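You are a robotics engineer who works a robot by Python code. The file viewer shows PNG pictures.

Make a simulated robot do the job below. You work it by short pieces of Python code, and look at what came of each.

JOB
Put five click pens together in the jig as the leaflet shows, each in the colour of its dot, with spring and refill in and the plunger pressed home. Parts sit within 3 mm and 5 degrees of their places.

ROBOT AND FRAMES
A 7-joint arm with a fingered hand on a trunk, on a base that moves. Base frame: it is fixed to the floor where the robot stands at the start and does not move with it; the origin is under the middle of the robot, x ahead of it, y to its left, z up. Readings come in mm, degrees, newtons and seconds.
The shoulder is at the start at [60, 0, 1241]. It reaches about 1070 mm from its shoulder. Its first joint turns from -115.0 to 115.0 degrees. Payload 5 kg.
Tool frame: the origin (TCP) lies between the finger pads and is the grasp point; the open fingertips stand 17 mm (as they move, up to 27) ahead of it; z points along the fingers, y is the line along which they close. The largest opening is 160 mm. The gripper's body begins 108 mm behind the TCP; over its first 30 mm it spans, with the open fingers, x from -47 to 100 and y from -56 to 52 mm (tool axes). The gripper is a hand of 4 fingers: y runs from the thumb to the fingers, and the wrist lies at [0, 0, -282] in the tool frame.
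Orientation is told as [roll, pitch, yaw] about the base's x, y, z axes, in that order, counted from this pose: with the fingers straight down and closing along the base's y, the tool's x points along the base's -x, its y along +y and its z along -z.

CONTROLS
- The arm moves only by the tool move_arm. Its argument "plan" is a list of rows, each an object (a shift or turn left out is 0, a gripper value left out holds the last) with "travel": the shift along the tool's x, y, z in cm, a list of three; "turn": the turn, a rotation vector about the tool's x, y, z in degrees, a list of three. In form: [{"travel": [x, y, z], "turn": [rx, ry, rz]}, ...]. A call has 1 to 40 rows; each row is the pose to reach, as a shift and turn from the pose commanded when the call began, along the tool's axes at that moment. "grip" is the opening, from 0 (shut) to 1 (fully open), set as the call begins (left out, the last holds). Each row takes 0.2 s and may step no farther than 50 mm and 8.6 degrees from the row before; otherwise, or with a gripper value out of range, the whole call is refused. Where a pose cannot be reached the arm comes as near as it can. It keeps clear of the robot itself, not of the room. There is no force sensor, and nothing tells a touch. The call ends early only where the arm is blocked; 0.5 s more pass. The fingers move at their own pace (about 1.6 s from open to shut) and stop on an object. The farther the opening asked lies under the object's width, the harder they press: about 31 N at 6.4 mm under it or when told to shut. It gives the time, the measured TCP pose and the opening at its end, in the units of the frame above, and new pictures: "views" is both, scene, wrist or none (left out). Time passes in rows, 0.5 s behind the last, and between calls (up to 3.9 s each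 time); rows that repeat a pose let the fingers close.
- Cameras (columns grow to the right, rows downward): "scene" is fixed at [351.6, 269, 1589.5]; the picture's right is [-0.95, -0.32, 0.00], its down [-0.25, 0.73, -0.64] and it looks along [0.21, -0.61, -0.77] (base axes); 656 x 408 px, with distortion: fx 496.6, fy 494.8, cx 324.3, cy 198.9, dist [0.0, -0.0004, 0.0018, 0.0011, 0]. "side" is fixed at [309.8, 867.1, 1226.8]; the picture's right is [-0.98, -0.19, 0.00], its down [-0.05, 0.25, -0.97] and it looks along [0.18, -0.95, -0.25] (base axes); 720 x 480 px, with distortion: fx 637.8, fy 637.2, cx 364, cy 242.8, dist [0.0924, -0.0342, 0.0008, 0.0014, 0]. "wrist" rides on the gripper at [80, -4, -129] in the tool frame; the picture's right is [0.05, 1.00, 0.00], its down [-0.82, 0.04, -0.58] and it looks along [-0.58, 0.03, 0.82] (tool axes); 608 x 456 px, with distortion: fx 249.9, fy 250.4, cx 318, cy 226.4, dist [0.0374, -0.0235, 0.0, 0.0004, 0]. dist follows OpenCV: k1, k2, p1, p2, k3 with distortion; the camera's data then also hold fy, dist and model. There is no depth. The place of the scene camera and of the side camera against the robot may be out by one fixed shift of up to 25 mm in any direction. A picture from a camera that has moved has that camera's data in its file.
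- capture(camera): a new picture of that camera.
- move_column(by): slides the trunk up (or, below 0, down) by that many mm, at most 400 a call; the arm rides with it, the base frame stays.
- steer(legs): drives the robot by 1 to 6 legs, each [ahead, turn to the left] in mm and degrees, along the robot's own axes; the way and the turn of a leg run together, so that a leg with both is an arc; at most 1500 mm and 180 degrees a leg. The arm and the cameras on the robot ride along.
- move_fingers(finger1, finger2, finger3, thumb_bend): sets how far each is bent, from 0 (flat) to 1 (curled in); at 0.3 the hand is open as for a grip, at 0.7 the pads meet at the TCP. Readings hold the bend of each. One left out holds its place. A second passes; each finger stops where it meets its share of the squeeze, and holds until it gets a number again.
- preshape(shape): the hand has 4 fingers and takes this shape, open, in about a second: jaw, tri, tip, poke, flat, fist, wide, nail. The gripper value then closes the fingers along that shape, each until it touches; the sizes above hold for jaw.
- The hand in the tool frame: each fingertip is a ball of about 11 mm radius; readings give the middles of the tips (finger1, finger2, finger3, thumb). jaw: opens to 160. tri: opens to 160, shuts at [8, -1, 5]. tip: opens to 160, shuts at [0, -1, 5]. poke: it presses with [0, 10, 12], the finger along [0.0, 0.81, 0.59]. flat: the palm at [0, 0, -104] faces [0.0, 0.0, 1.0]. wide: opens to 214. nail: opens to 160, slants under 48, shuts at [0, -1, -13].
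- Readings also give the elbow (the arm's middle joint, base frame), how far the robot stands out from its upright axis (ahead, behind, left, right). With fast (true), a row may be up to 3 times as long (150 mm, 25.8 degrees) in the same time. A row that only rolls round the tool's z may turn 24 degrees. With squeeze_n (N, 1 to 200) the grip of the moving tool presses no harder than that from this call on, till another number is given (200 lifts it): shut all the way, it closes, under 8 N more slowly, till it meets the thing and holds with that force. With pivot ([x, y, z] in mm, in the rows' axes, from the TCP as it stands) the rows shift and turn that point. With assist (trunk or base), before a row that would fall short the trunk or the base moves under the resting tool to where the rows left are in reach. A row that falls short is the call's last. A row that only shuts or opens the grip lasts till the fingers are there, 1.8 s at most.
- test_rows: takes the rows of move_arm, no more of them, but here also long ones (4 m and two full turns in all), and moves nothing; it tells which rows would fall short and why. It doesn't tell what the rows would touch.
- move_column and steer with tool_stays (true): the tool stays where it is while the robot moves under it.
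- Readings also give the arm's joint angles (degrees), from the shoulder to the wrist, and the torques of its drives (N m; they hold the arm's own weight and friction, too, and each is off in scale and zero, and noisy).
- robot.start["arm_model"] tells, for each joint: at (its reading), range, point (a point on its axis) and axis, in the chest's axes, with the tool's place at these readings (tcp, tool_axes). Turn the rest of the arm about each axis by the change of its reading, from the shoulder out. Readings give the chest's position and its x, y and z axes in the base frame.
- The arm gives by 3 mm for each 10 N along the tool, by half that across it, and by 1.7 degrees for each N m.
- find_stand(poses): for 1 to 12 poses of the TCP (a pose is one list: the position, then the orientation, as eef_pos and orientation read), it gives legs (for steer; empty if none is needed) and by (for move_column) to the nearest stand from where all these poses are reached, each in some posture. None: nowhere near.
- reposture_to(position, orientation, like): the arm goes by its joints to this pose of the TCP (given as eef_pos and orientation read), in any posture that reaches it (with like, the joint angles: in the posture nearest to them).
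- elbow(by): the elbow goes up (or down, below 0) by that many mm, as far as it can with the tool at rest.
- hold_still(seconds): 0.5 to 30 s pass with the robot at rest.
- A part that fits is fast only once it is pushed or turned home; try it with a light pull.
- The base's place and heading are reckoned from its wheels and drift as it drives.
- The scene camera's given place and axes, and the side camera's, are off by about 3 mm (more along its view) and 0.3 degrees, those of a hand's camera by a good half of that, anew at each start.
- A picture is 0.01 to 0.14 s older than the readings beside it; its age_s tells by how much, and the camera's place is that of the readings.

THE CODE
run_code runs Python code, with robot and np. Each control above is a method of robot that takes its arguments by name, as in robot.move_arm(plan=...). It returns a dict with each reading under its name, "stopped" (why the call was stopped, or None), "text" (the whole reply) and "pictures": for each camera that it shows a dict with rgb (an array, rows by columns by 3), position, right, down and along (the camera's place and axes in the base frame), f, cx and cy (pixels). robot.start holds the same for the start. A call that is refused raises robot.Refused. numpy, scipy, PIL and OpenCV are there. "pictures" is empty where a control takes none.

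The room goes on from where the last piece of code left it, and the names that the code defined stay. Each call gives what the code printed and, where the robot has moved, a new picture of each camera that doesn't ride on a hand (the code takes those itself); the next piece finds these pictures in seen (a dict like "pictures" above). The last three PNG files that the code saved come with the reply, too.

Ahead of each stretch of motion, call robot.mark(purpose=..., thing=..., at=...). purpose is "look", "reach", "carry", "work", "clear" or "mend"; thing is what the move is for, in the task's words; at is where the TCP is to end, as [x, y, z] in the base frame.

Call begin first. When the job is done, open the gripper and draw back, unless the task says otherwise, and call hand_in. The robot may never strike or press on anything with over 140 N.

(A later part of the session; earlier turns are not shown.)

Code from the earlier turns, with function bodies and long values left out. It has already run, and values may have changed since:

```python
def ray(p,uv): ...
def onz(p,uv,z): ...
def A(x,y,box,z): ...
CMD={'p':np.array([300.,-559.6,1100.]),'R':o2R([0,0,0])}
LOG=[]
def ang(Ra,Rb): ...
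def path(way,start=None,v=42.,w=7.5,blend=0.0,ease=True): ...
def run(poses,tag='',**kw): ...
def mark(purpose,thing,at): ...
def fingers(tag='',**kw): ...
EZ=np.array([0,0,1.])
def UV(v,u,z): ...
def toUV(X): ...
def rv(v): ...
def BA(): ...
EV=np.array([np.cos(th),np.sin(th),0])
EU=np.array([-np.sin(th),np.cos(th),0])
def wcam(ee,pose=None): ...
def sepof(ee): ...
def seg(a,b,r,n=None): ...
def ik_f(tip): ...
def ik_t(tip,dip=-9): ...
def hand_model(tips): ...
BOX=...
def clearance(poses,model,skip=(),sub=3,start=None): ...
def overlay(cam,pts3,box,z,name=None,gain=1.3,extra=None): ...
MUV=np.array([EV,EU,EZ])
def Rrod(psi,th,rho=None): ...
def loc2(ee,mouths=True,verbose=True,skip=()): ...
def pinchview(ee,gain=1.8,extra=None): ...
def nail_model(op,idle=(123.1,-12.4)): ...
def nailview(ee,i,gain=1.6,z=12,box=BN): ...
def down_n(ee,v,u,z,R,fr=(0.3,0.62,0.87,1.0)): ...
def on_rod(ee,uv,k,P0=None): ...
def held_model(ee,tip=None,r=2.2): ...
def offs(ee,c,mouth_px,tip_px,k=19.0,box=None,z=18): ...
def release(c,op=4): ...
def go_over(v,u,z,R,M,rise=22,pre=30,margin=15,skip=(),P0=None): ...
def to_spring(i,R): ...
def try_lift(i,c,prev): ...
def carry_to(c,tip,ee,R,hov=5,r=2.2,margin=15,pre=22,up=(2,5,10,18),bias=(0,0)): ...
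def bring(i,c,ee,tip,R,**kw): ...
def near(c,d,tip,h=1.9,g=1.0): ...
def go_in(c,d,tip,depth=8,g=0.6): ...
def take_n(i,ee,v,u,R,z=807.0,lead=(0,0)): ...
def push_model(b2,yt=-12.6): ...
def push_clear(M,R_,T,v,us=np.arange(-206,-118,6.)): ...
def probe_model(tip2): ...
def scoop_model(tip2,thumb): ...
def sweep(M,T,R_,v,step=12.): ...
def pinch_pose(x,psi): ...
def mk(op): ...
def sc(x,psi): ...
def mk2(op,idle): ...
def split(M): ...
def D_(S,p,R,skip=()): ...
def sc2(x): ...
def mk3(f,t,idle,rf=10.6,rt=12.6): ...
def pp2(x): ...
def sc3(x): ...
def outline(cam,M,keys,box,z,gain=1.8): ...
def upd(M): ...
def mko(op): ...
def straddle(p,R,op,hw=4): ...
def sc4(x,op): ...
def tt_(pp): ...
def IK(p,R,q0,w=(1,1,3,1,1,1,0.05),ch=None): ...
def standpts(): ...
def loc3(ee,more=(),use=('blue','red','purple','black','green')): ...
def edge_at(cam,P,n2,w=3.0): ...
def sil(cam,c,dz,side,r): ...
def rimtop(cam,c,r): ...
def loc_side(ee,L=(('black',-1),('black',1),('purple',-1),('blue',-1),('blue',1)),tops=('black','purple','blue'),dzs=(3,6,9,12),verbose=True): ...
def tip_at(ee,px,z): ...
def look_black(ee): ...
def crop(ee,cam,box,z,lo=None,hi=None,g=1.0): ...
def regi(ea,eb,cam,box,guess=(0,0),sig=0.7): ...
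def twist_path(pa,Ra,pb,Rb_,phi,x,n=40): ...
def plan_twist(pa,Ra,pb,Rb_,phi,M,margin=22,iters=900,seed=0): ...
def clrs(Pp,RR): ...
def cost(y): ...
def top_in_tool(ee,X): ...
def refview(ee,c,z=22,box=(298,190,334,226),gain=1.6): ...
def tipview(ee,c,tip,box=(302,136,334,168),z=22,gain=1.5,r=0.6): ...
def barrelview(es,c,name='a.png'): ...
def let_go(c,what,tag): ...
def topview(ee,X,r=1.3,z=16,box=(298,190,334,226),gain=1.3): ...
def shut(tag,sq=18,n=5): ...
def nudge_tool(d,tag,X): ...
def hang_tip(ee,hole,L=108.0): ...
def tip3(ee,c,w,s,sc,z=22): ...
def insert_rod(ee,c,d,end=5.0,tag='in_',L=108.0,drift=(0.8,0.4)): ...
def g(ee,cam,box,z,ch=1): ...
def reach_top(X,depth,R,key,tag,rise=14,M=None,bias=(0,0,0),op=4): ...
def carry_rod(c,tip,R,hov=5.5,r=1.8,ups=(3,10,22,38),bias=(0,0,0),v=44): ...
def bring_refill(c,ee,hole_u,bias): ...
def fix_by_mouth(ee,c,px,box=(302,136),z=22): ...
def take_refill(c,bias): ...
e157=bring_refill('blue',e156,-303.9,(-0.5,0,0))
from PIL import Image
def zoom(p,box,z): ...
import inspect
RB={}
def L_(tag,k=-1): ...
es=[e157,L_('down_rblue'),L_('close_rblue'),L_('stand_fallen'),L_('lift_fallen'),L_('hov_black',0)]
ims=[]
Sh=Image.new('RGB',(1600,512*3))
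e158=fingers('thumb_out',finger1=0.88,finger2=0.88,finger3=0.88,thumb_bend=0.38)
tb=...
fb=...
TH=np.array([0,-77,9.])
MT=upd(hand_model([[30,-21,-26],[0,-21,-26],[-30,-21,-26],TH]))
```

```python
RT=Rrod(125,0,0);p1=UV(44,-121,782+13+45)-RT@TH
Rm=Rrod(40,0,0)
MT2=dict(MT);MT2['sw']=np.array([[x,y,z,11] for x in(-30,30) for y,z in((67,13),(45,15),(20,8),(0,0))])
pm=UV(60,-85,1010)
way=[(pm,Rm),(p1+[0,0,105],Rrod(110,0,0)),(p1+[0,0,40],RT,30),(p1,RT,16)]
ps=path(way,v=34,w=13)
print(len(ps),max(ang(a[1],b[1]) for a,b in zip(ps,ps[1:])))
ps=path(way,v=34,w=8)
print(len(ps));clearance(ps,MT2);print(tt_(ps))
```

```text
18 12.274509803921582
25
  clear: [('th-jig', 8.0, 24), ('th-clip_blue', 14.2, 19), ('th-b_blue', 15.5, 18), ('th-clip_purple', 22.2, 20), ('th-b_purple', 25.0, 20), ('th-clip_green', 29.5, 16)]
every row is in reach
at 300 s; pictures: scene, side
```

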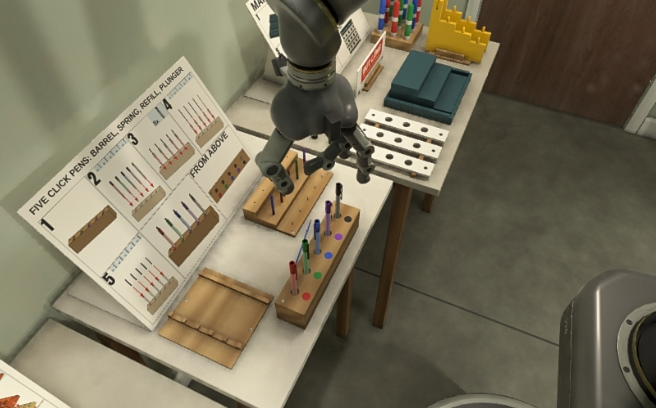

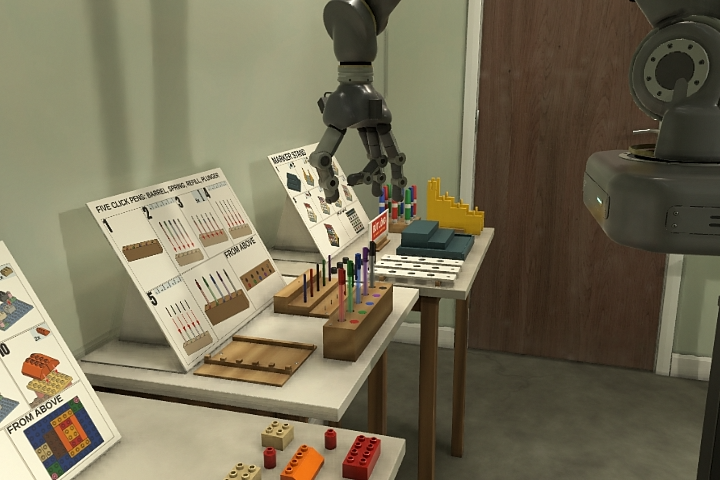

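```python
r=robot.capture(camera='wrist');print(r['text'][:900]);Image.fromarray(r['pictures']['wrist']['rgb']).resize((912,684)).save('a.png')
for e in LOG[:6]:print(e['tag'],e['time'],e['bend'])
```

```text
taken
hover_blue 4.6 [0.02, 0.7, 0.02, 0.54]
pinch 5.9 [0.39, 0.71, 0.39, 0.67]
curl 8.4 [0.85, 0.65, 0.85, 0.67]
pre_blue 9.9 [0.91, 0.65, 0.91, 0.67]
pre_blue2 11.2 [0.96, 0.65, 0.96, 0.39]
refix 12.5 [0.89, 0.65, 0.89, 0.69]
at 300 s; pictures: a.png
```

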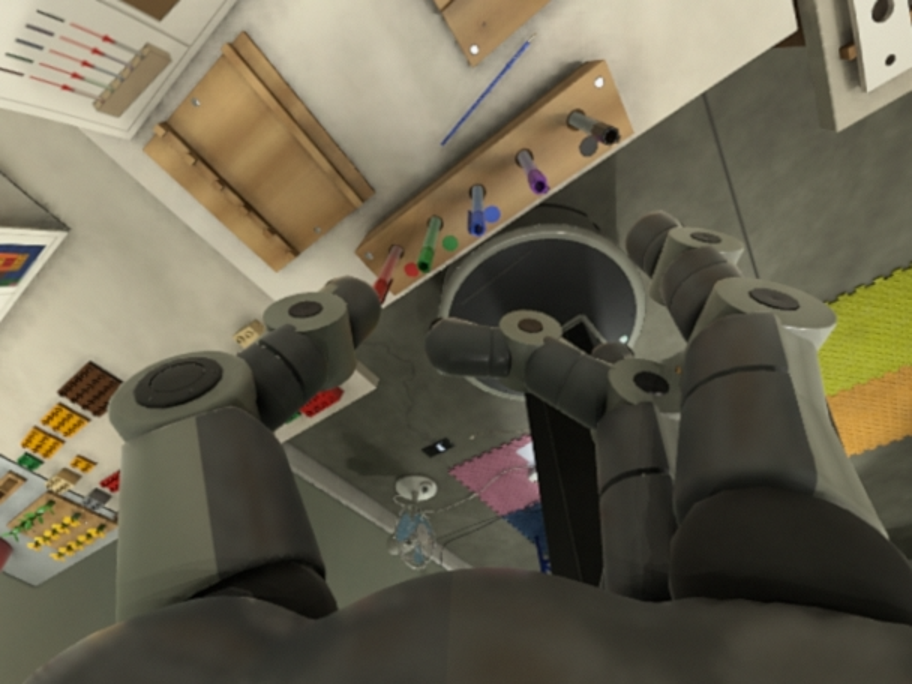

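```python
e159=fingers('curl',finger1=0.88,finger2=0.88,finger3=0.88)
```

```text
t 301.0 pos [519.1, -199.8, 1042.7] ori [0.0, 0.1, 136.5] w 98.0 stop None | cmd [ 518.8 -199.1 1042.4] dR 0.27
   tips [[29.4, 33.6, 12.5], [0.2, -18.3, -26.2], [-30.6, 32.1, 12.9], [-0.1, -74.6, 3.4]] bend [0.56, 0.88, 0.58, 0.42] q [34.5, 24.5, 13.2, 110.9, -21.6, 52.8, 102.4]
at 301 s; pictures: scene, side
```

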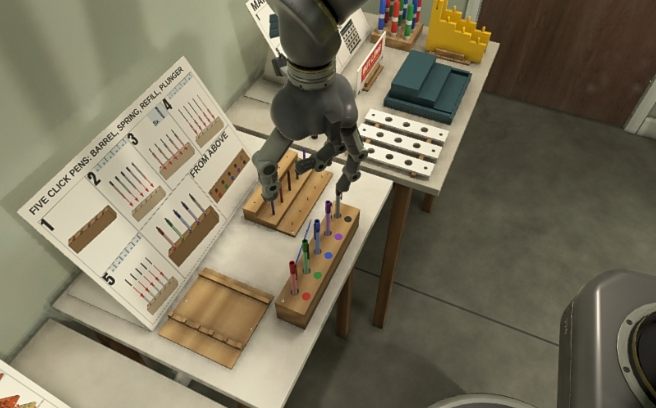

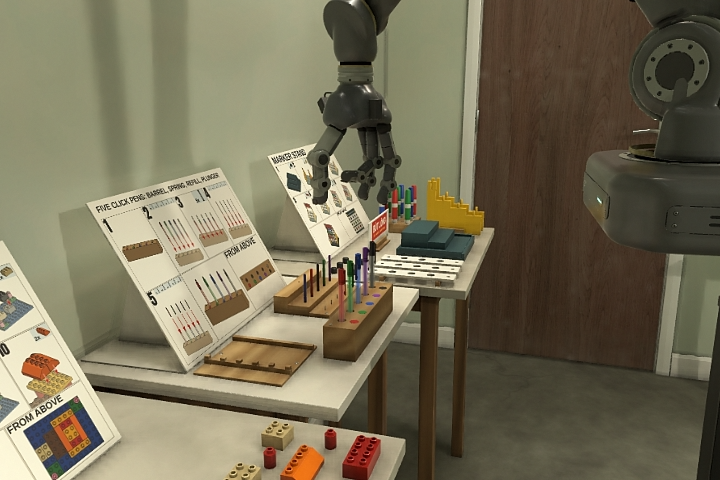

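```python
TH=np.array([0,-80,4.5]);MT=upd(hand_model([[30,-21,-26],[0,-21,-26],[-30,-21,-26],TH]));MT2=dict(MT);MT2['sw']=np.array([[x,y,z,11] for x in(-30,30) for y,z in((33,13),(20,8),(0,0))])
p1=UV(45,-121,782+13+45)-RT@TH
way=[(pm,Rm),(p1+[0,0,105],Rrod(110,0,0)),(p1+[0,0,40],RT,30),(p1,RT,16)]
ps=path(way,v=34,w=8);c_=clearance(ps,MT2);s=tt_(ps);print(s)
if c_>6 and 'every row' in s:
    mark('mend','blue refill',p1);e160=run(ps,'thumb_hover',views='wrist');loc2(e160)
    t,R=e160['pose'];print('thumb',np.round(toUV(t+R@np.array(e160['fingertips'][3])),1))
    crop(e160,'wrist',(0,0,608,456),2,0,255).save('a.png')
```

```text
clear: [('th-jig', 9.3, 24), ('th-clip_blue', 14.1, 19), ('th-b_blue', 15.4, 18), ('th-clip_purple', 23.5, 20), ('th-b_purple', 26.3, 20), ('th-clip_green', 30.1, 16)]
every row is in reach
t 306.5 pos [628.6, -193.7, 844.4] ori [0.1, 0.1, -60.8] w 57.0 stop None | cmd [ 627.8 -193.2  844.5] dR 0.15
   tips [[30.2, -19.4, -26.7], [0.2, -18.3, -26.2], [-30.0, -17.8, -26.0], [0.2, -78.1, 2.3]] bend [0.88, 0.88, 0.88, 0.34] q [42.8, 61.4, 34.2, 89.6, -58.8, 50.8, -31.0]
  used ['d_blue']
  fix [ 0.25 -0.38  0.04] [-0.    0.    0.02] [] res 0.2 vs cmd [ 0.2 -0.3  0.7]
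thumb [  46.7 -120.   842.7]
at 306 s; pictures: scene, side, a.png
```

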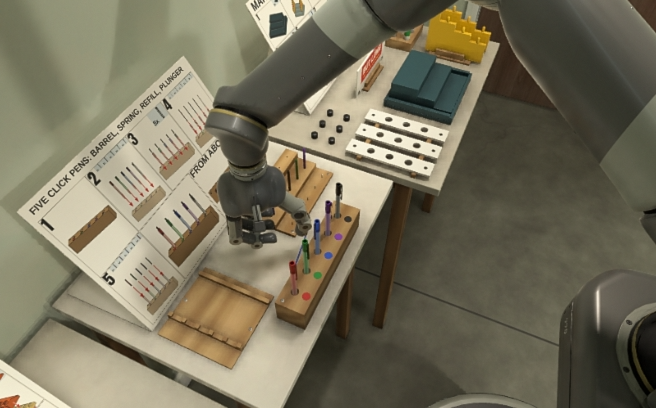

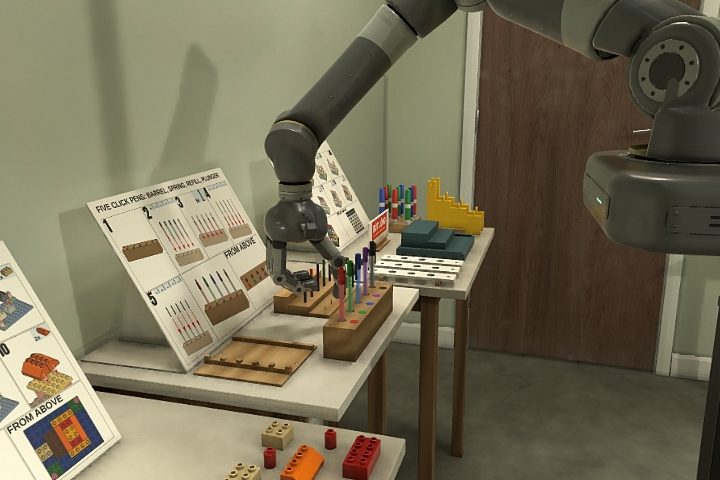

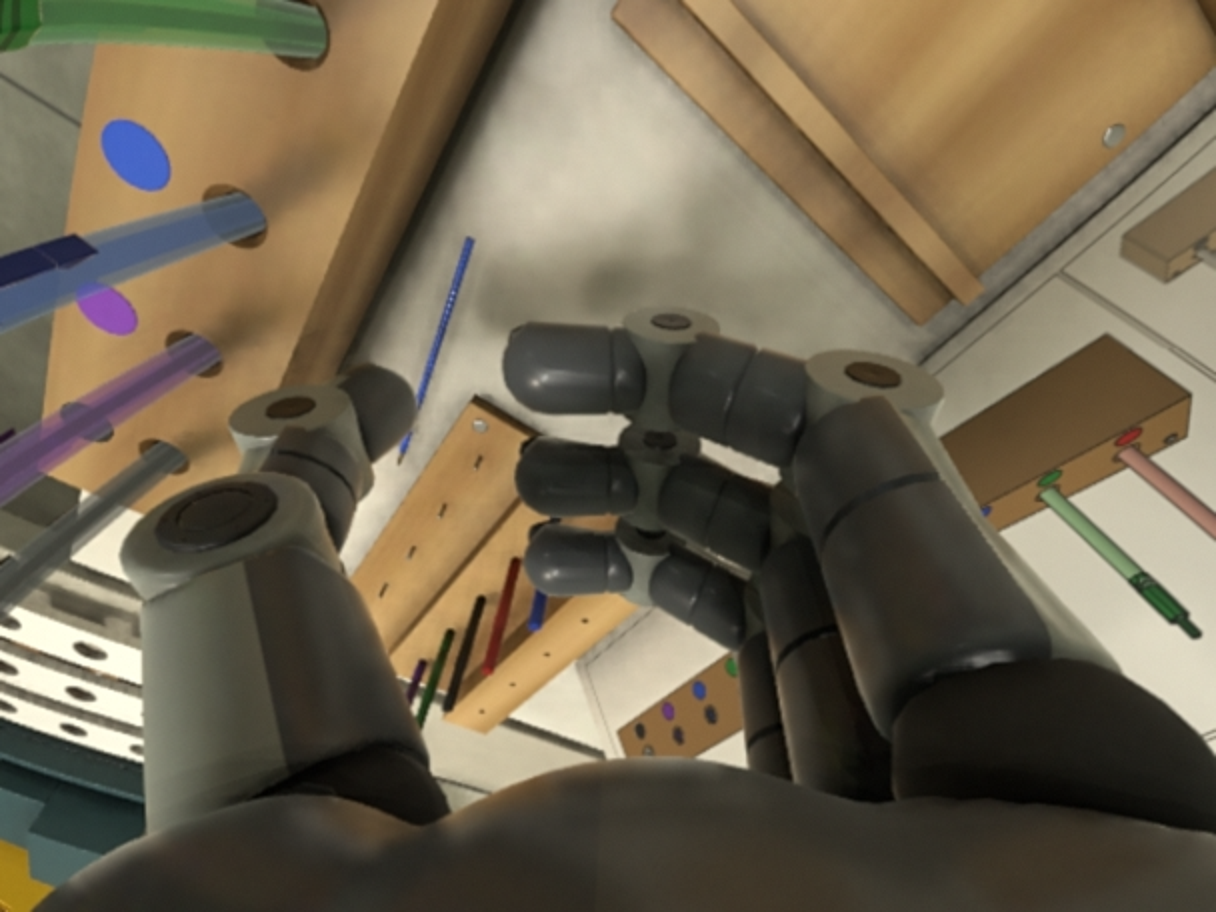

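```python
cam=wcam(e160);t,R=e160['pose']
def on_x(cam,t,R,uv,x):
    o,v=ray(cam,uv);o=R.T@(o-t);v=R.T@v;return o+v*(x-o[0])/v[0]
for nm,uv,x in (('DIP',(289/2-.5,407/2-.5),15),('PIP',(216/2-.5,510/2-.5),17),('f1 DIP',(671/2-.5,321/2-.5),43),('f1 PIP',(872/2-.5,374/2-.5),44.5)):
    print(nm,np.round(on_x(cam,t,R,uv,x),1))
c0=t+R@np.array(e160['fingertips'][3]);d=c0-cam['position'];d/=np.linalg.norm(d);a=np.cross(d,EZ);a/=np.linalg.norm(a);b=np.cross(d,a)
circ=np.array([c0+13*(np.cos(k)*a+np.sin(k)*b) for k in np.linspace(0,6.28,20)])
overlay(cam,np.array([RB['back'],RB['collar'],RB['tube end'],RB['tip']]),(130,105,260,245),8,'a.png',gain=1.5,extra=circ)
print(ik_t(np.array(e160['fingertips'][3][1:])))
```

```text
DIP [ 15.  -82.6 -23. ]
PIP [ 17.  -73.2 -61.4]
f1 DIP [ 43.    6.  -28.4]
f1 PIP [ 44.5  37.8 -52.5]
([array([ -37., -109.]), array([-79.11663029, -63.50066536]), array([-76.0481162 , -22.61565317]), array([-78.1,   2.3])], np.float64(-0.08216778049808378))
at 306 s; pictures: a.png
```

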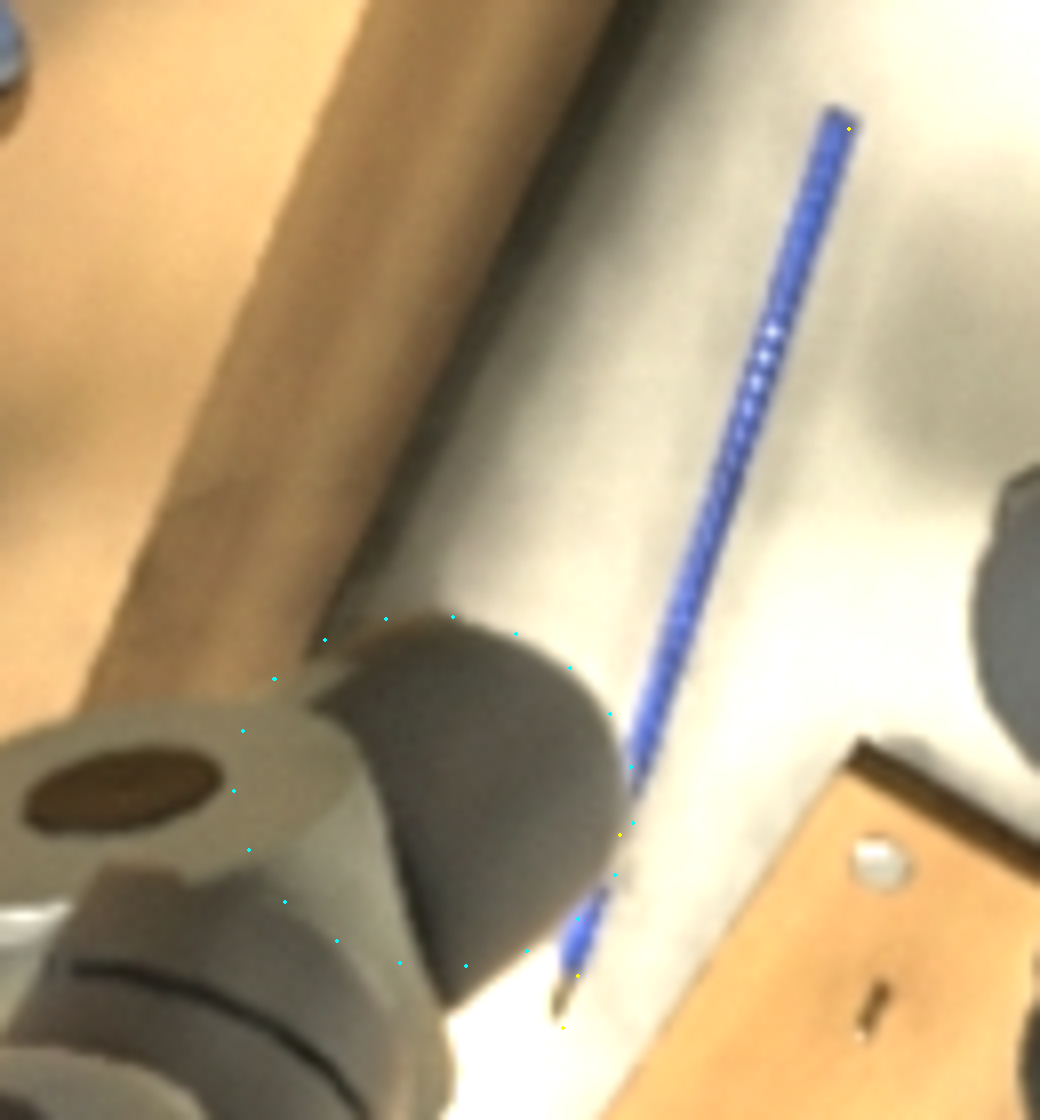

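```python
bx=(130,105)
B_=toUV(onz(cam,A(843,110,bx,8),783.3));T_=toUV(onz(cam,A(571,970,bx,8),783.6));print(np.round(B_,1),np.round(T_,1),np.round(toUV(onz(cam,A(557,1018,bx,8),783.8)),1))
print('screw',np.round(toUV(onz(cam,A(882,862,bx,8),789.3)),1),'jig foot',np.round(toUV(onz(cam,A(612,10,bx,8),782)),1),np.round(toUV(onz(cam,A(322,620,bx,8),782)),1))
TH=np.array([0,-78.3,2.5]);MT=upd(hand_model([[30,-19,-26],[0,-19,-26],[-30,-19,-26],TH]))
MT['th']=np.array(seg([0,-37,-109],[0,-73.2,-61.4],15)+seg([0,-73.2,-61.4],[0,-82.6,-23],13.5)+seg([0,-82.6,-23],TH,13))
MT['disc']=np.array(seg([-6,-82.6,-23],[6,-82.6,-23],11)+seg([-6,-73.2,-61.4],[6,-73.2,-61.4],13))
RL=rv(EU*9)@RT;print(np.round(MUV@RL[:,2],2))
def drag_sim(c,phi,e,gam,S,ds=0.5):
    c=np.array(c,float);out=[]
    for k in range(int(S/ds)+1):
        ax=np.array([np.sin(phi),np.cos(phi)]);n=np.array([np.cos(phi),-np.sin(phi)]);out.append((k*ds,c-8.06*n,c.copy(),np.degrees(phi),c+(56-e)*ax,c-(56+e)*ax))
        g=np.radians(gam(k*ds) if callable(gam) else gam);c=c+ds*(np.cos(g)*ax+np.sin(g)*n);phi+=ds*np.sin(g)*e/(1045+e*e)
    return out
ax=(B_-T_)[:2];ax/=np.linalg.norm(ax);phi=np.arctan2(ax[0],ax[1]);print(np.degrees(phi))
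c=B_[:2]-32*ax;sim=drag_sim(c,phi,24,26,70)
for q in sim[::20]:print([np.round(x,1) for x in q])
p=UV(38.5,-121,795)-RL@TH;clearance([(p,RL)],MT,skip=(('th','table'),),start=(p,RL),sub=1)
```

```text
[ 41.4 -79.8 783.3] [  59.8 -182.8  783.6] [  61.3 -190.2  783.8]
screw [  80.3 -143.8  789.3] jig foot [ 22.  -85.3 782. ] [  22.1 -157.9  782. ]
[-0.16 -0.   -0.99]
-10.105250637190649
[np.float64(0.0), array([  39.1, -112.8]), array([  47. , -111.3]), np.float64(-10.1), array([ 41.4, -79.8]), array([  61.1, -190.1])]
[np.float64(10.0), array([  42.1, -102.7]), array([  50.1, -101.8]), np.float64(-6.4), array([ 46.5, -70. ]), array([  59. , -181.3])]
[np.float64(20.0), array([ 45.7, -92.9]), array([ 53.7, -92.5]), np.float64(-2.7), array([ 52.2, -60.5]), array([  57.4, -172.4])]
[np.float64(30.0), array([ 49.9, -83.3]), array([ 58. , -83.4]), np.float64(1.1), array([ 58.6, -51.5]), array([  56.5, -163.4])]
[np.float64(40.0), array([ 54.8, -74. ]), array([ 62.8, -74.7]), np.float64(4.8), array([ 65.4, -42.8]), array([  56.1, -154.4])]
[np.float64(50.0), array([ 60.2, -65.1]), array([ 68.2, -66.3]), np.float64(8.5), array([ 72.9, -34.6]), array([  56.4, -145.4])]
[np.float64(60.0), array([ 66.2, -56.5]), array([ 74.1, -58.2]), np.float64(12.2), array([ 80.8, -26.9]), array([  57.2, -136.4])]
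[np.float64(70.0), array([ 72.7, -48.3]), array([ 80.5, -50.5]), np.float64(15.9), array([ 89.3, -19.8]), array([  58.5, -127.5])]
  clear: [('disc-jig', 2.6, 0), ('th-jig', 3.5, 0), ('f3-st2', 13.6, 0), ('f3-table', 13.9, 0), ('f2-table', 16.6, 0), ('f1-table', 19.3, 0)]
at 306 s; pictures: none, as the robot has not moved
```

```python
BIAS=np.array([0.2,-0.3,0.7])
def thp(v,u,z,R):return UV(v,u,z)-R@TH-MUV.T@BIAS
ps=path([(thp(40.5,-123,815,RL),RL,12),(thp(38.7,-122,800,RL),RL,7),(thp(38.5,-121,794.4,RL),RL,3.5)],w=3)
print(len(ps));clearance(ps,MT,skip=(('th','table'),));s=tt_(ps);print(s)
mark('mend','blue refill',ps[-1][0]);e161=run(ps,'thumb_down',views='wrist')
def thview(e,name='a.png',box=(130,95,290,255),z=6):
    loc2(e);t,R=e['pose'];c0=t+R@np.array(e['fingertips'][3]);print('thumb',np.round(toUV(c0),1),'tq',np.round(e['joint torques'],1))
    crop(e,'wrist',box,z,0,200).save(name)
thview(e161);print(np.round(e160['joint torques'],1))
```

```text
8
  clear: [('disc-jig', 2.4, 7), ('th-jig', 3.3, 7), ('f3-table', 12.6, 7), ('f3-st2', 13.3, 7), ('f2-table', 15.3, 7), ('f1-table', 18.0, 7)]
every row is in reach
t 308.6 pos [620.5, -194.8, 789.2] ori [-7.2, 5.1, -60.8] w 53.4 stop None | cmd [ 619.3 -193.1  786.1] dR 0.33
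   tips [[30.2, -19.4, -26.7], [0.2, -18.3, -26.2], [-30.0, -17.8, -26.0], [0.6, -72.7, 2.0]] bend [0.88, 0.88, 0.88, 0.35] q [37.8, 70.8, 30.9, 77.8, -58.2, 61.2, -39.1]
  used []
  fix [0. 0. 0.] [0. 0. 0.] [] res 0 vs cmd [ 0.3 -1.   2.4]
thumb [  43.  -118.3  795.7] tq [  0.3 -23.    5.9 -10.2   0.2   0.2   0. ]
[  0.  -21.8   5.5 -10.5   0.3  -0.   -0. ]
at 309 s; pictures: scene, side, a.png
```

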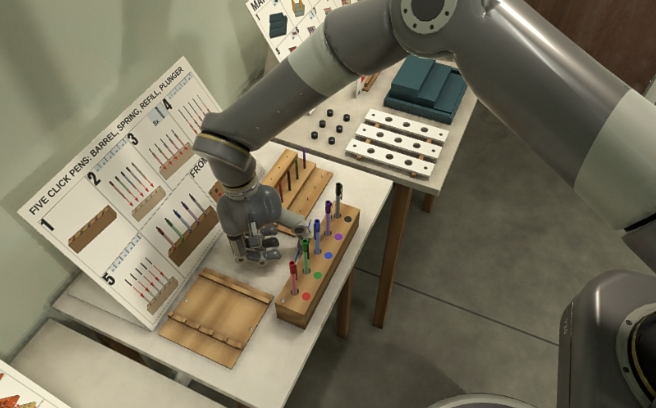

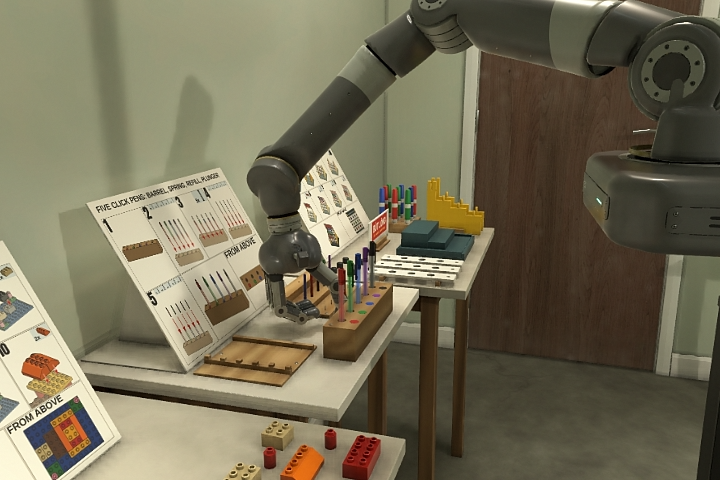

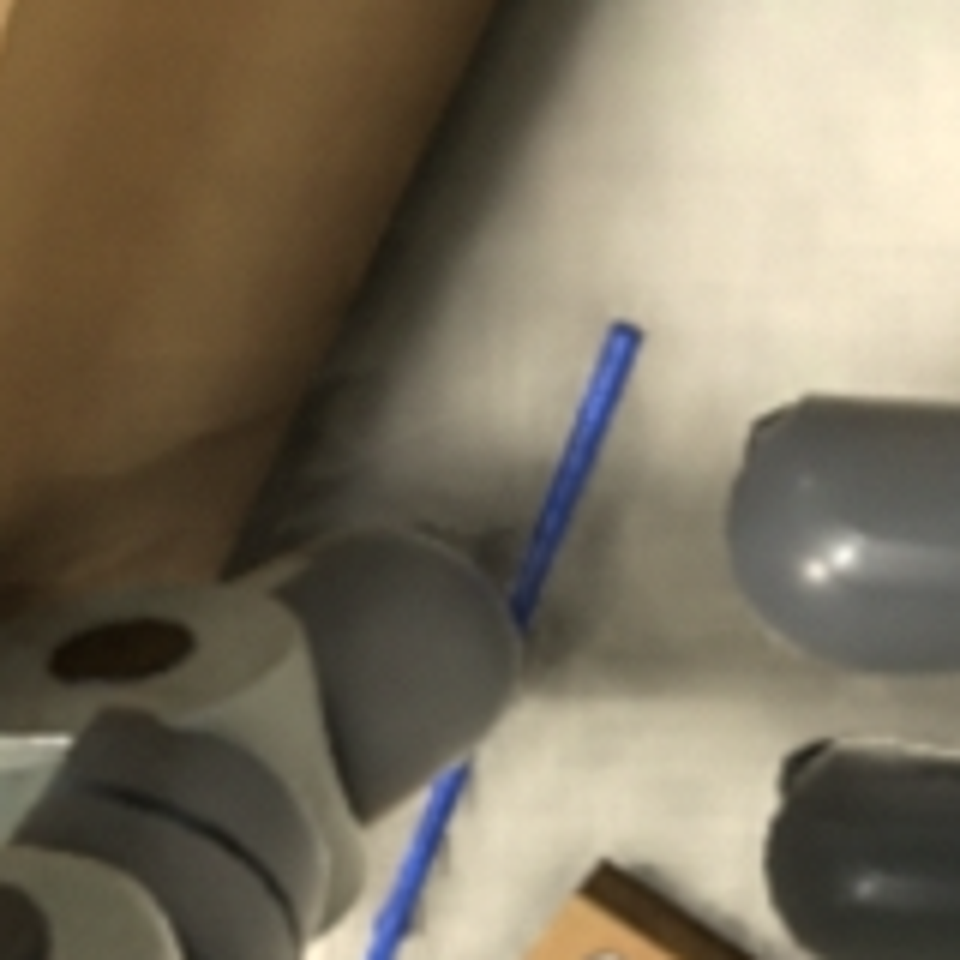

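```python
def rodfit(e,pts,box,z,zz=783.4):
    cam=wcam(e);P=[toUV(onz(cam,A(*p,box,z),zz)) for p in pts];d=P[0]-P[-1];print([np.round(p[:2],1).tolist() for p in P],'phi %.1f'%np.degrees(np.arctan2(d[0],d[1])));return P
P=rodfit(e161,[(628,325),(523,618),(455,770),(380,955)],(130,95),6)
cam=wcam(e161);t,R=e161['pose']
print('jig foot',np.round(toUV(onz(cam,A(497,5,(130,95),6),782)),1),np.round(toUV(onz(cam,A(228,572,(130,95),6),782)),1),'corner',np.round(toUV(onz(cam,A(604,862,(130,95),6),782)),1))
print('DIP',np.round(on_x(cam,t,R,A(121,650,(130,95),6),15),1))
crop(e161,'wrist',(0,0,608,456),2,0,255).save('b.png')
```

```text
[[43.9, -79.3], [49.8, -114.0], [52.3, -136.5], [56.6, -167.6]] phi -8.2
jig foot [ 21.4 -63.4 782. ] [  22.  -132.3  782. ] corner [  71.3 -136.8  782. ]
DIP [ 15.  -80.2 -22.7]
at 309 s; pictures: b.png
```

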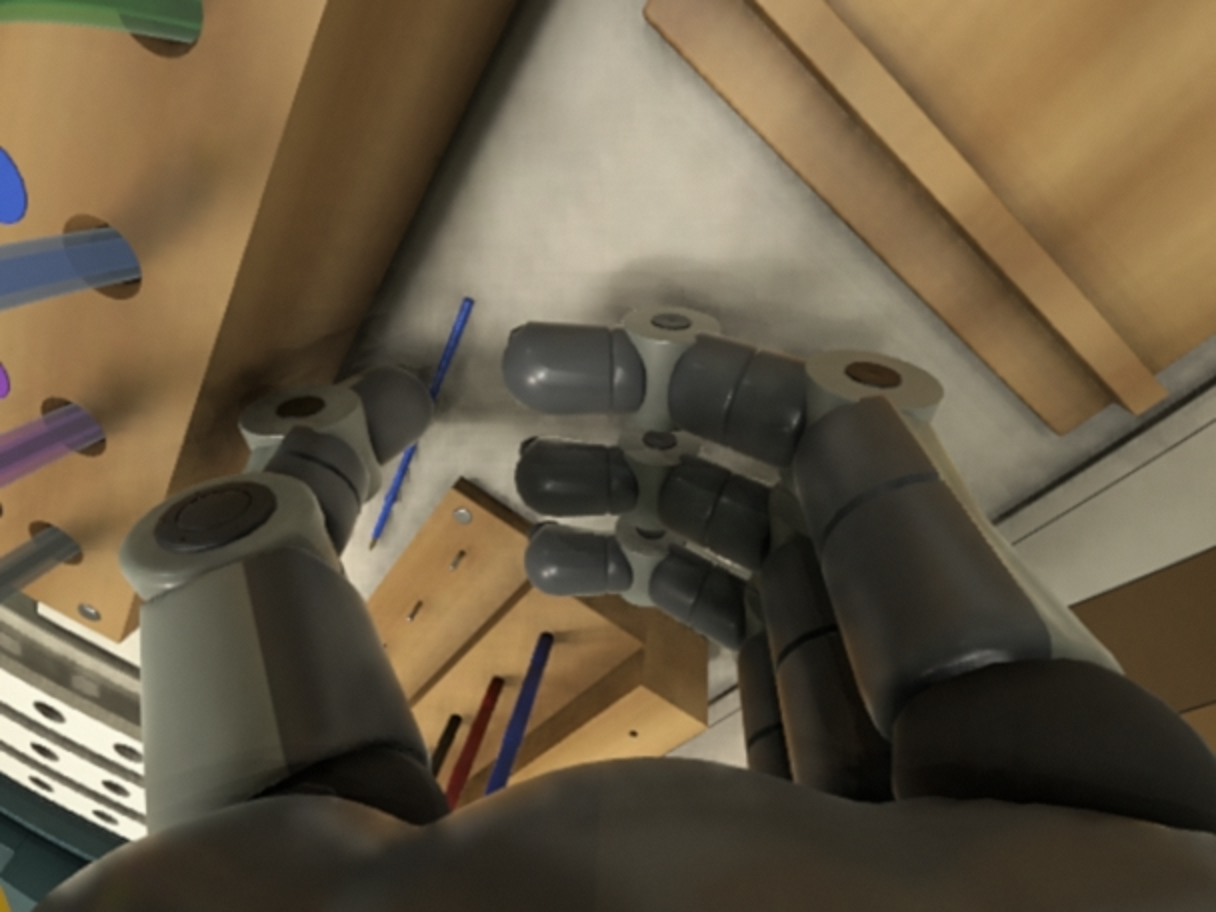

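```python
sim=drag_sim((50.2,-117),np.radians(-8.2),18,27,28)
p0=CMD['p'].copy();s0=sim[0][1]
ps=[(p0+(q[1][0]-s0[0])*EV+(q[1][1]-s0[1])*EU+EZ*0.4,RL) for q in sim[8::8]]
print(len(ps),[np.round(x,1) for x in sim[-1]]);clearance(ps,MT,skip=(('th','table'),))
mark('mend','blue refill',ps[-1][0]);e162=run(ps,'drag1',views='wrist');thview(e162)
```

```text
7 [np.float64(28.0), array([ 53.3, -91.2]), array([ 61.4, -91.4]), np.float64(1.4), array([ 62.3, -53.4]), array([  59.6, -165.3])]
  clear: [('disc-jig', 2.8, 0), ('th-jig', 3.7, 0), ('f3-table', 12.7, 0), ('f3-st2', 14.3, 0), ('f2-table', 15.4, 0), ('f1-table', 18.1, 0)]
t 310.5 pos [632.5, -167.9, 787.5] ori [-7.5, 5.1, -61.0] w 47.2 stop None | cmd [ 633.  -167.3  786.5] dR 0.15
   tips [[30.2, -19.4, -26.7], [0.2, -18.3, -26.2], [-30.0, -17.8, -26.0], [-0.5, -65.5, 2.1]] bend [0.88, 0.88, 0.88, 0.37] q [34.7, 71.3, 30.9, 76.3, -57.9, 62.3, -37.5]
  used []
  fix [0. 0. 0.] [0. 0. 0.] [] res 0 vs cmd [-0.5  0.   1.9]
thumb [ 59.7 -86.9 794.9] tq [  0.7 -22.7   5.6  -9.8   0.3  -0.2  -0. ]
at 310 s; pictures: scene, side, a.png
```

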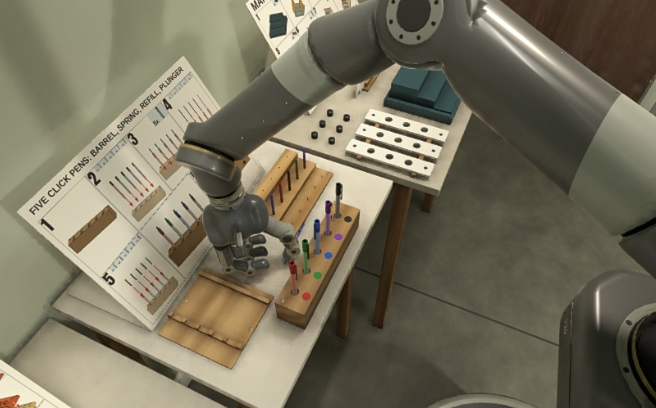

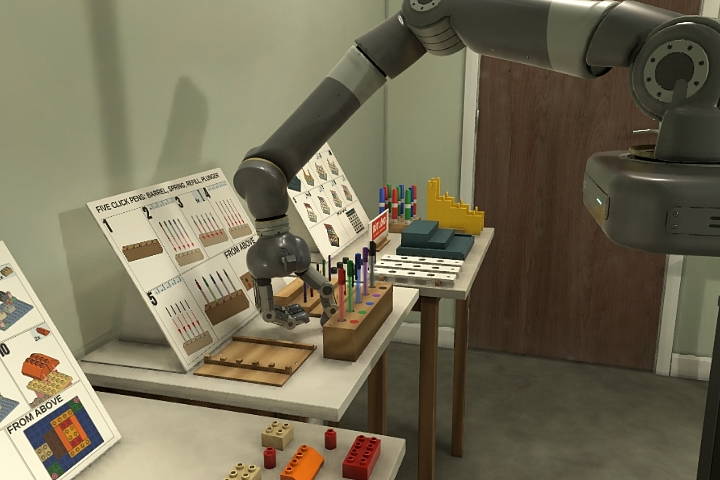

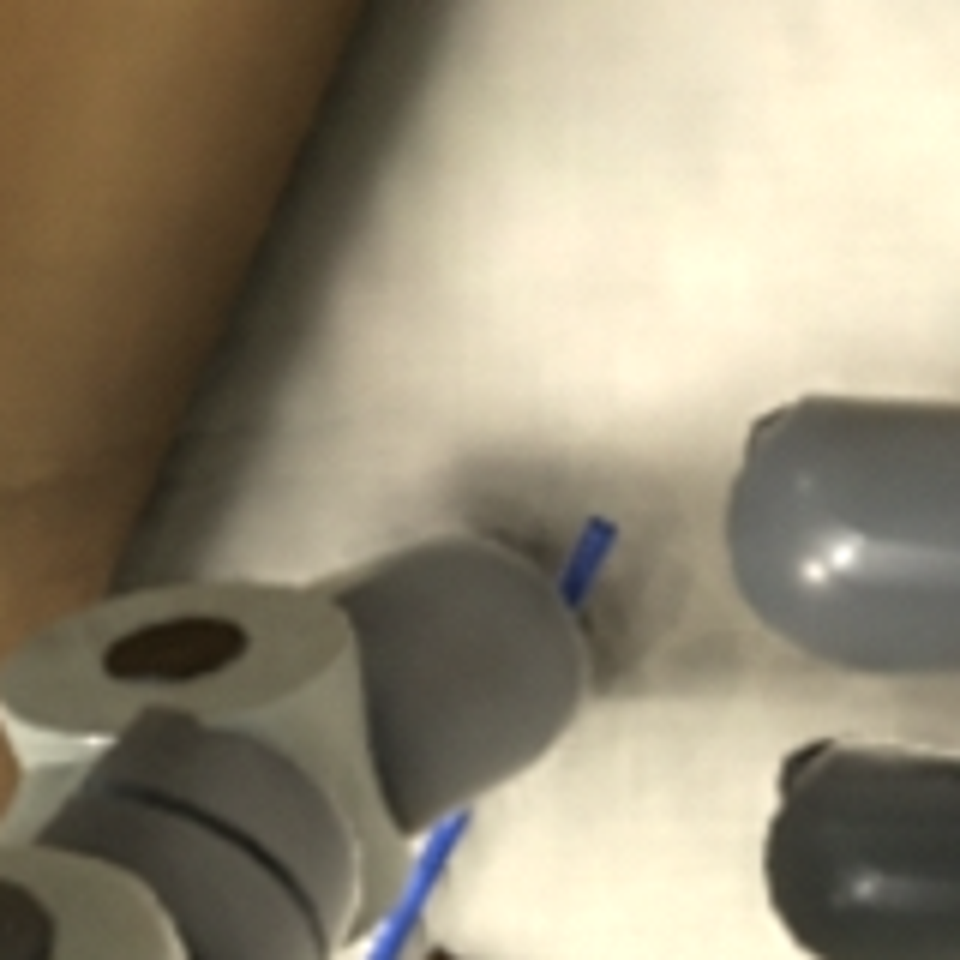

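```python
P=rodfit(e162,[(603,520),(572,600),(456,817),(380,955)],(130,95),6)
crop(e162,'wrist',(140,140,340,340),6,0,220).save('a.png')
```

```text
[[61.4, -70.4], [63.0, -80.6], [65.2, -114.5], [66.7, -140.0]] phi -4.3
at 310 s; pictures: a.png
```

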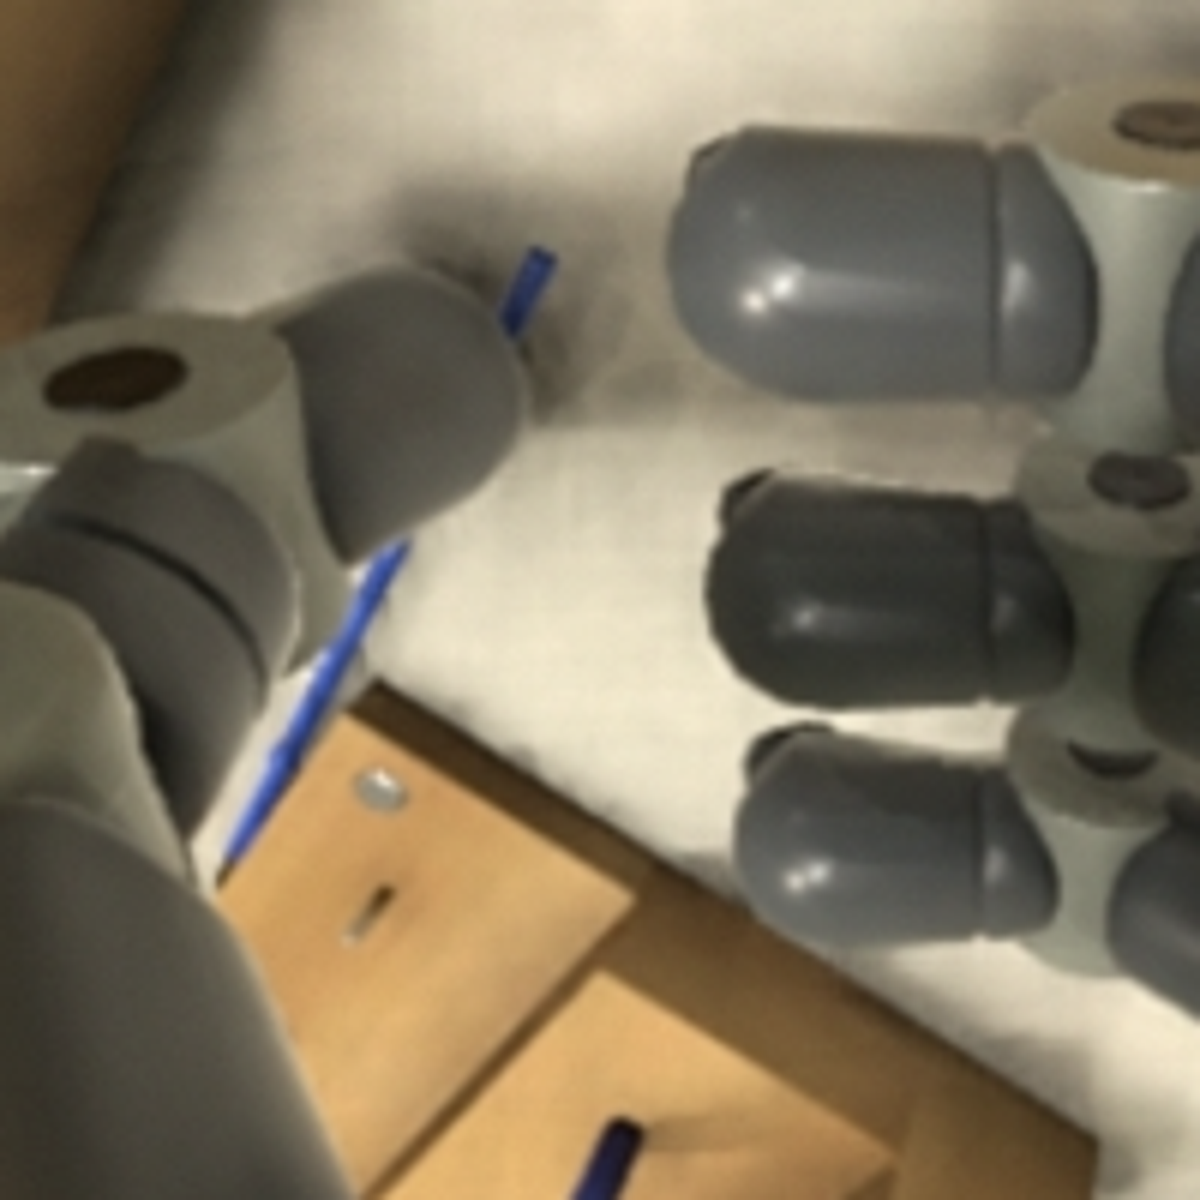

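```python
cam=wcam(e162);t,R=e162['pose']
DIPt=on_x(cam,t,R,A(115,378,(140,140),6),15);print('DIP',np.round(DIPt,1),e162['fingertips'][3])
print('corner',np.round(toUV(onz(cam,A(378,680,(140,140),6),782)),1),np.round(toUV(onz(cam,A(352,718,(140,140),6),788.5)),1),'step2',np.round(toUV(onz(cam,A(603,972,(140,140),6),801)),1),'screw',np.round(toUV(onz(cam,A(381,789,(140,140),6),789.3)),1))
print('tube end',np.round(toUV(onz(cam,A(228,862,(140,140),6),783.6)),1),'collar',np.round(toUV(onz(cam,A(285,760,(140,140),6),783.6)),1))
e=dict(e162);e['pictures']={'wrist':robot.capture(camera='wrist')['pictures']['wrist']}
crop(e,'wrist',(40,140,280,340),5,0,220).save('a.png')
```

```text
DIP [ 15.  -76.4 -22. ] [-0.5, -65.5, 2.1]
corner [  71.8 -135.5  782. ] [  72.4 -136.2  788.5] step2 [ 113.5 -135.7  801. ] screw [  80.  -143.   789.3]
tube end [  69.5 -177.3  783.6] collar [  68.2 -154.5  783.6]
at 311 s; pictures: a.png
```

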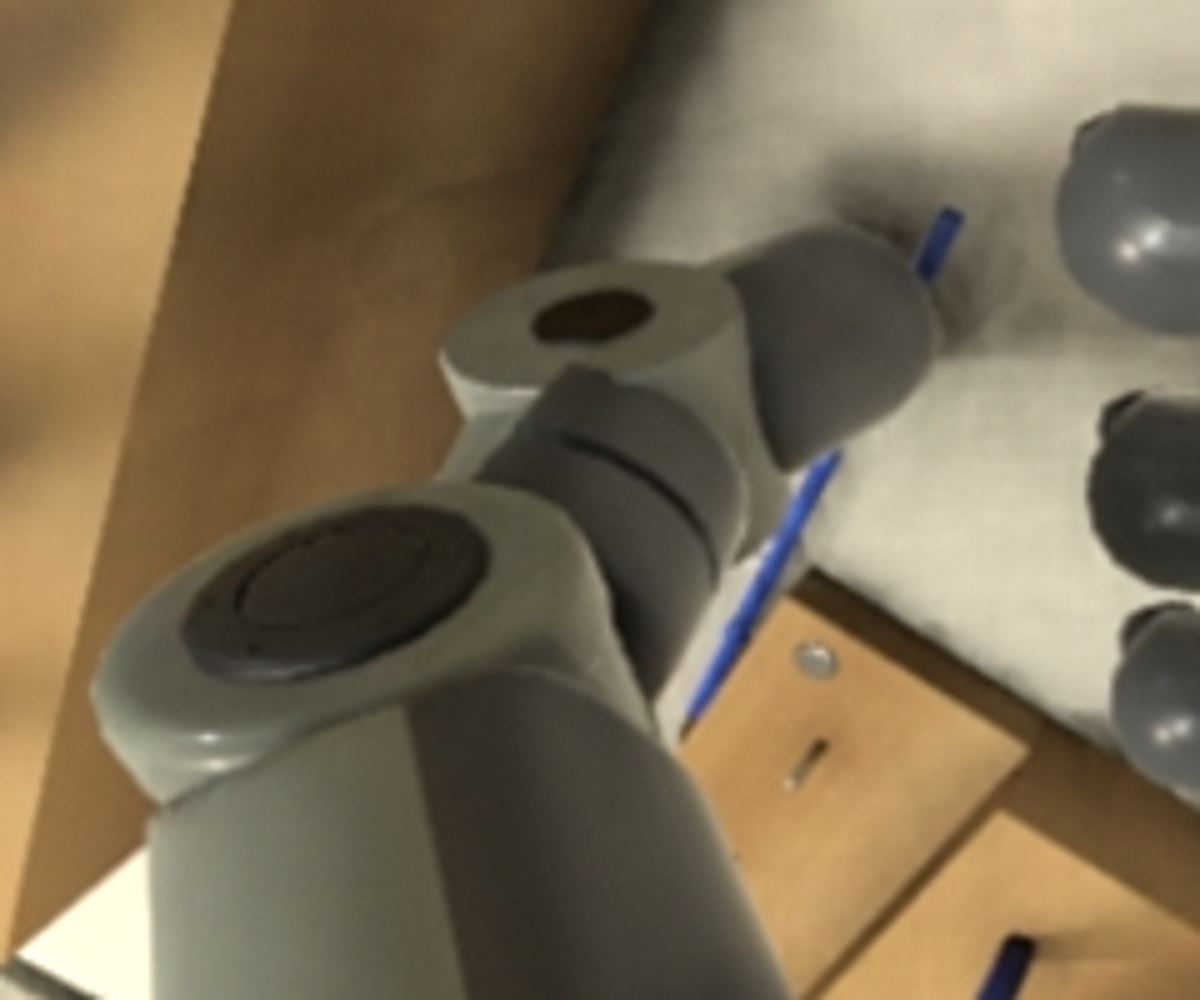

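```python
for k in('st1','st2','st3'):BOX[k][1][1]=-136
TH=np.array([0,-65.5,2.1]);EG=np.array([0,-72.4,17.5])
MT['th']=np.array(seg([0,-37,-109],[0,-73.2,-61.4],15)+seg([0,-73.2,-61.4],[0,-76.4,-22],13.5)+seg([0,-76.4,-22],TH,13))
MT['disc']=np.array(seg([-6,-76.4,-22],[6,-76.4,-22],11)+seg([-6,-73.2,-61.4],[6,-73.2,-61.4],13))
print('edge cmd',np.round(toUV(CMD['p']+CMD['R']@EG),1),'edge est',np.round(toUV(t+R@EG),1))
K=np.array([71.8,-136.2])
def egp(v,u,z,R):return (UV(v,u,z)-R@EG,R)
way=[egp(58,-90,780.3,Rrod(108,0,-2))+(5,)]
for ph,r_,psi in((0,49,100),(10,49,95),(20,49.5,92),(30,50,90),(40,51,90),(50,52,90)):
    a=np.radians(ph);n=np.array([np.cos(a),-np.sin(a)]);c=K+r_*np.array([np.sin(a),np.cos(a)])-2.5*n
    R_=Rrod(psi,0,-7);y=(MUV@R_[:,1])[:2];x=(MUV@R_[:,0])[:2]
    c=c+6.5*x*np.clip(-(x@n)*4,-1,1)
    way.append(egp(c[0],c[1],780.3,R_)+(6,));print(ph,np.round(c,1))
print(np.round(MUV@R_[:,2],2))
ps=path(way,w=6);print(len(ps));clearance(ps,MT,skip=(('th','table'),));print(tt_(ps))
```

```text
edge cmd [ 51.8 -90.3 778.5] edge est [ 51.4 -90.5 780.6]
0 [ 68.5 -82.8]
10 [ 77.3 -81. ]
20 [ 86.2 -82.3]
30 [ 94.6 -85.1]
40 [102.7 -89. ]
50 [110.  -94.4]
[ 0.12 -0.   -0.99]
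17
  clear: [('f3-st3', 6.8, 16), ('f3-table', 13.6, 0), ('f2-table', 16.1, 0), ('th-jig', 17.1, 4), ('disc-jig', 17.1, 2), ('f1-table', 18.7, 0)]
every row is in reach
at 311 s; pictures: scene, side
```

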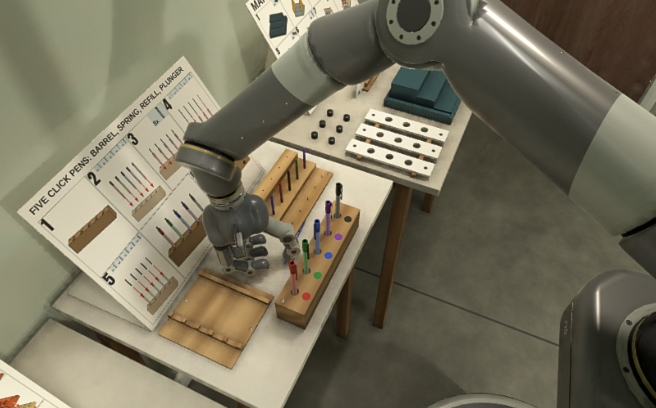

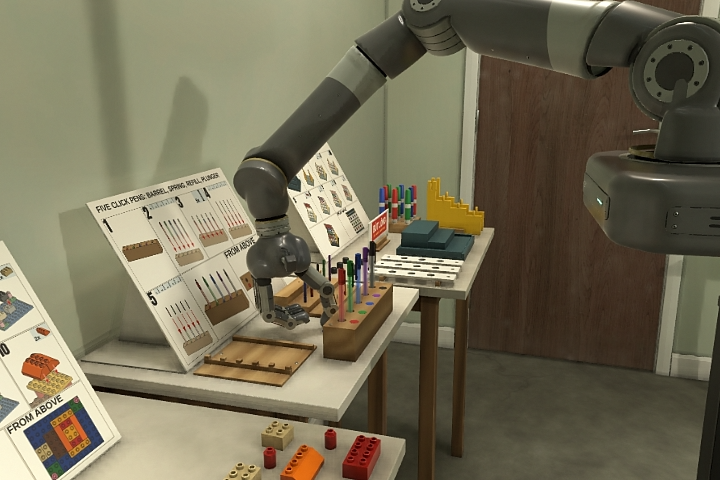

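```python
ps=path(way[:4],w=6);mark('mend','blue refill',ps[-1][0]);e163=run(ps,'swing1',views='wrist');thview(e163,box=(140,130,340,330),z=5)
```

```text
t 313.6 pos [674.2, -203.3, 807.3] ori [6.9, 0.2, -93.8] w 48.4 stop None | cmd [ 672.4 -202.5  806.5] dR 0.23
   tips [[30.2, -19.4, -26.7], [0.2, -18.3, -26.2], [-30.0, -17.8, -26.0], [-0.1, -67.0, 1.9]] bend [0.88, 0.88, 0.88, 0.37] q [38.3, 65.5, 28.1, 84.3, -53.2, 39.3, 2.9]
  used []
  fix [0. 0. 0.] [0. 0. 0.] [] res 0 vs cmd [ 1.1 -0.5  0.5]
thumb [ 90.7 -82.8 796.9] tq [ -0.  -22.4   4.6 -10.7   0.1  -0.1  -0.1]
at 314 s; pictures: scene, side, a.png
```

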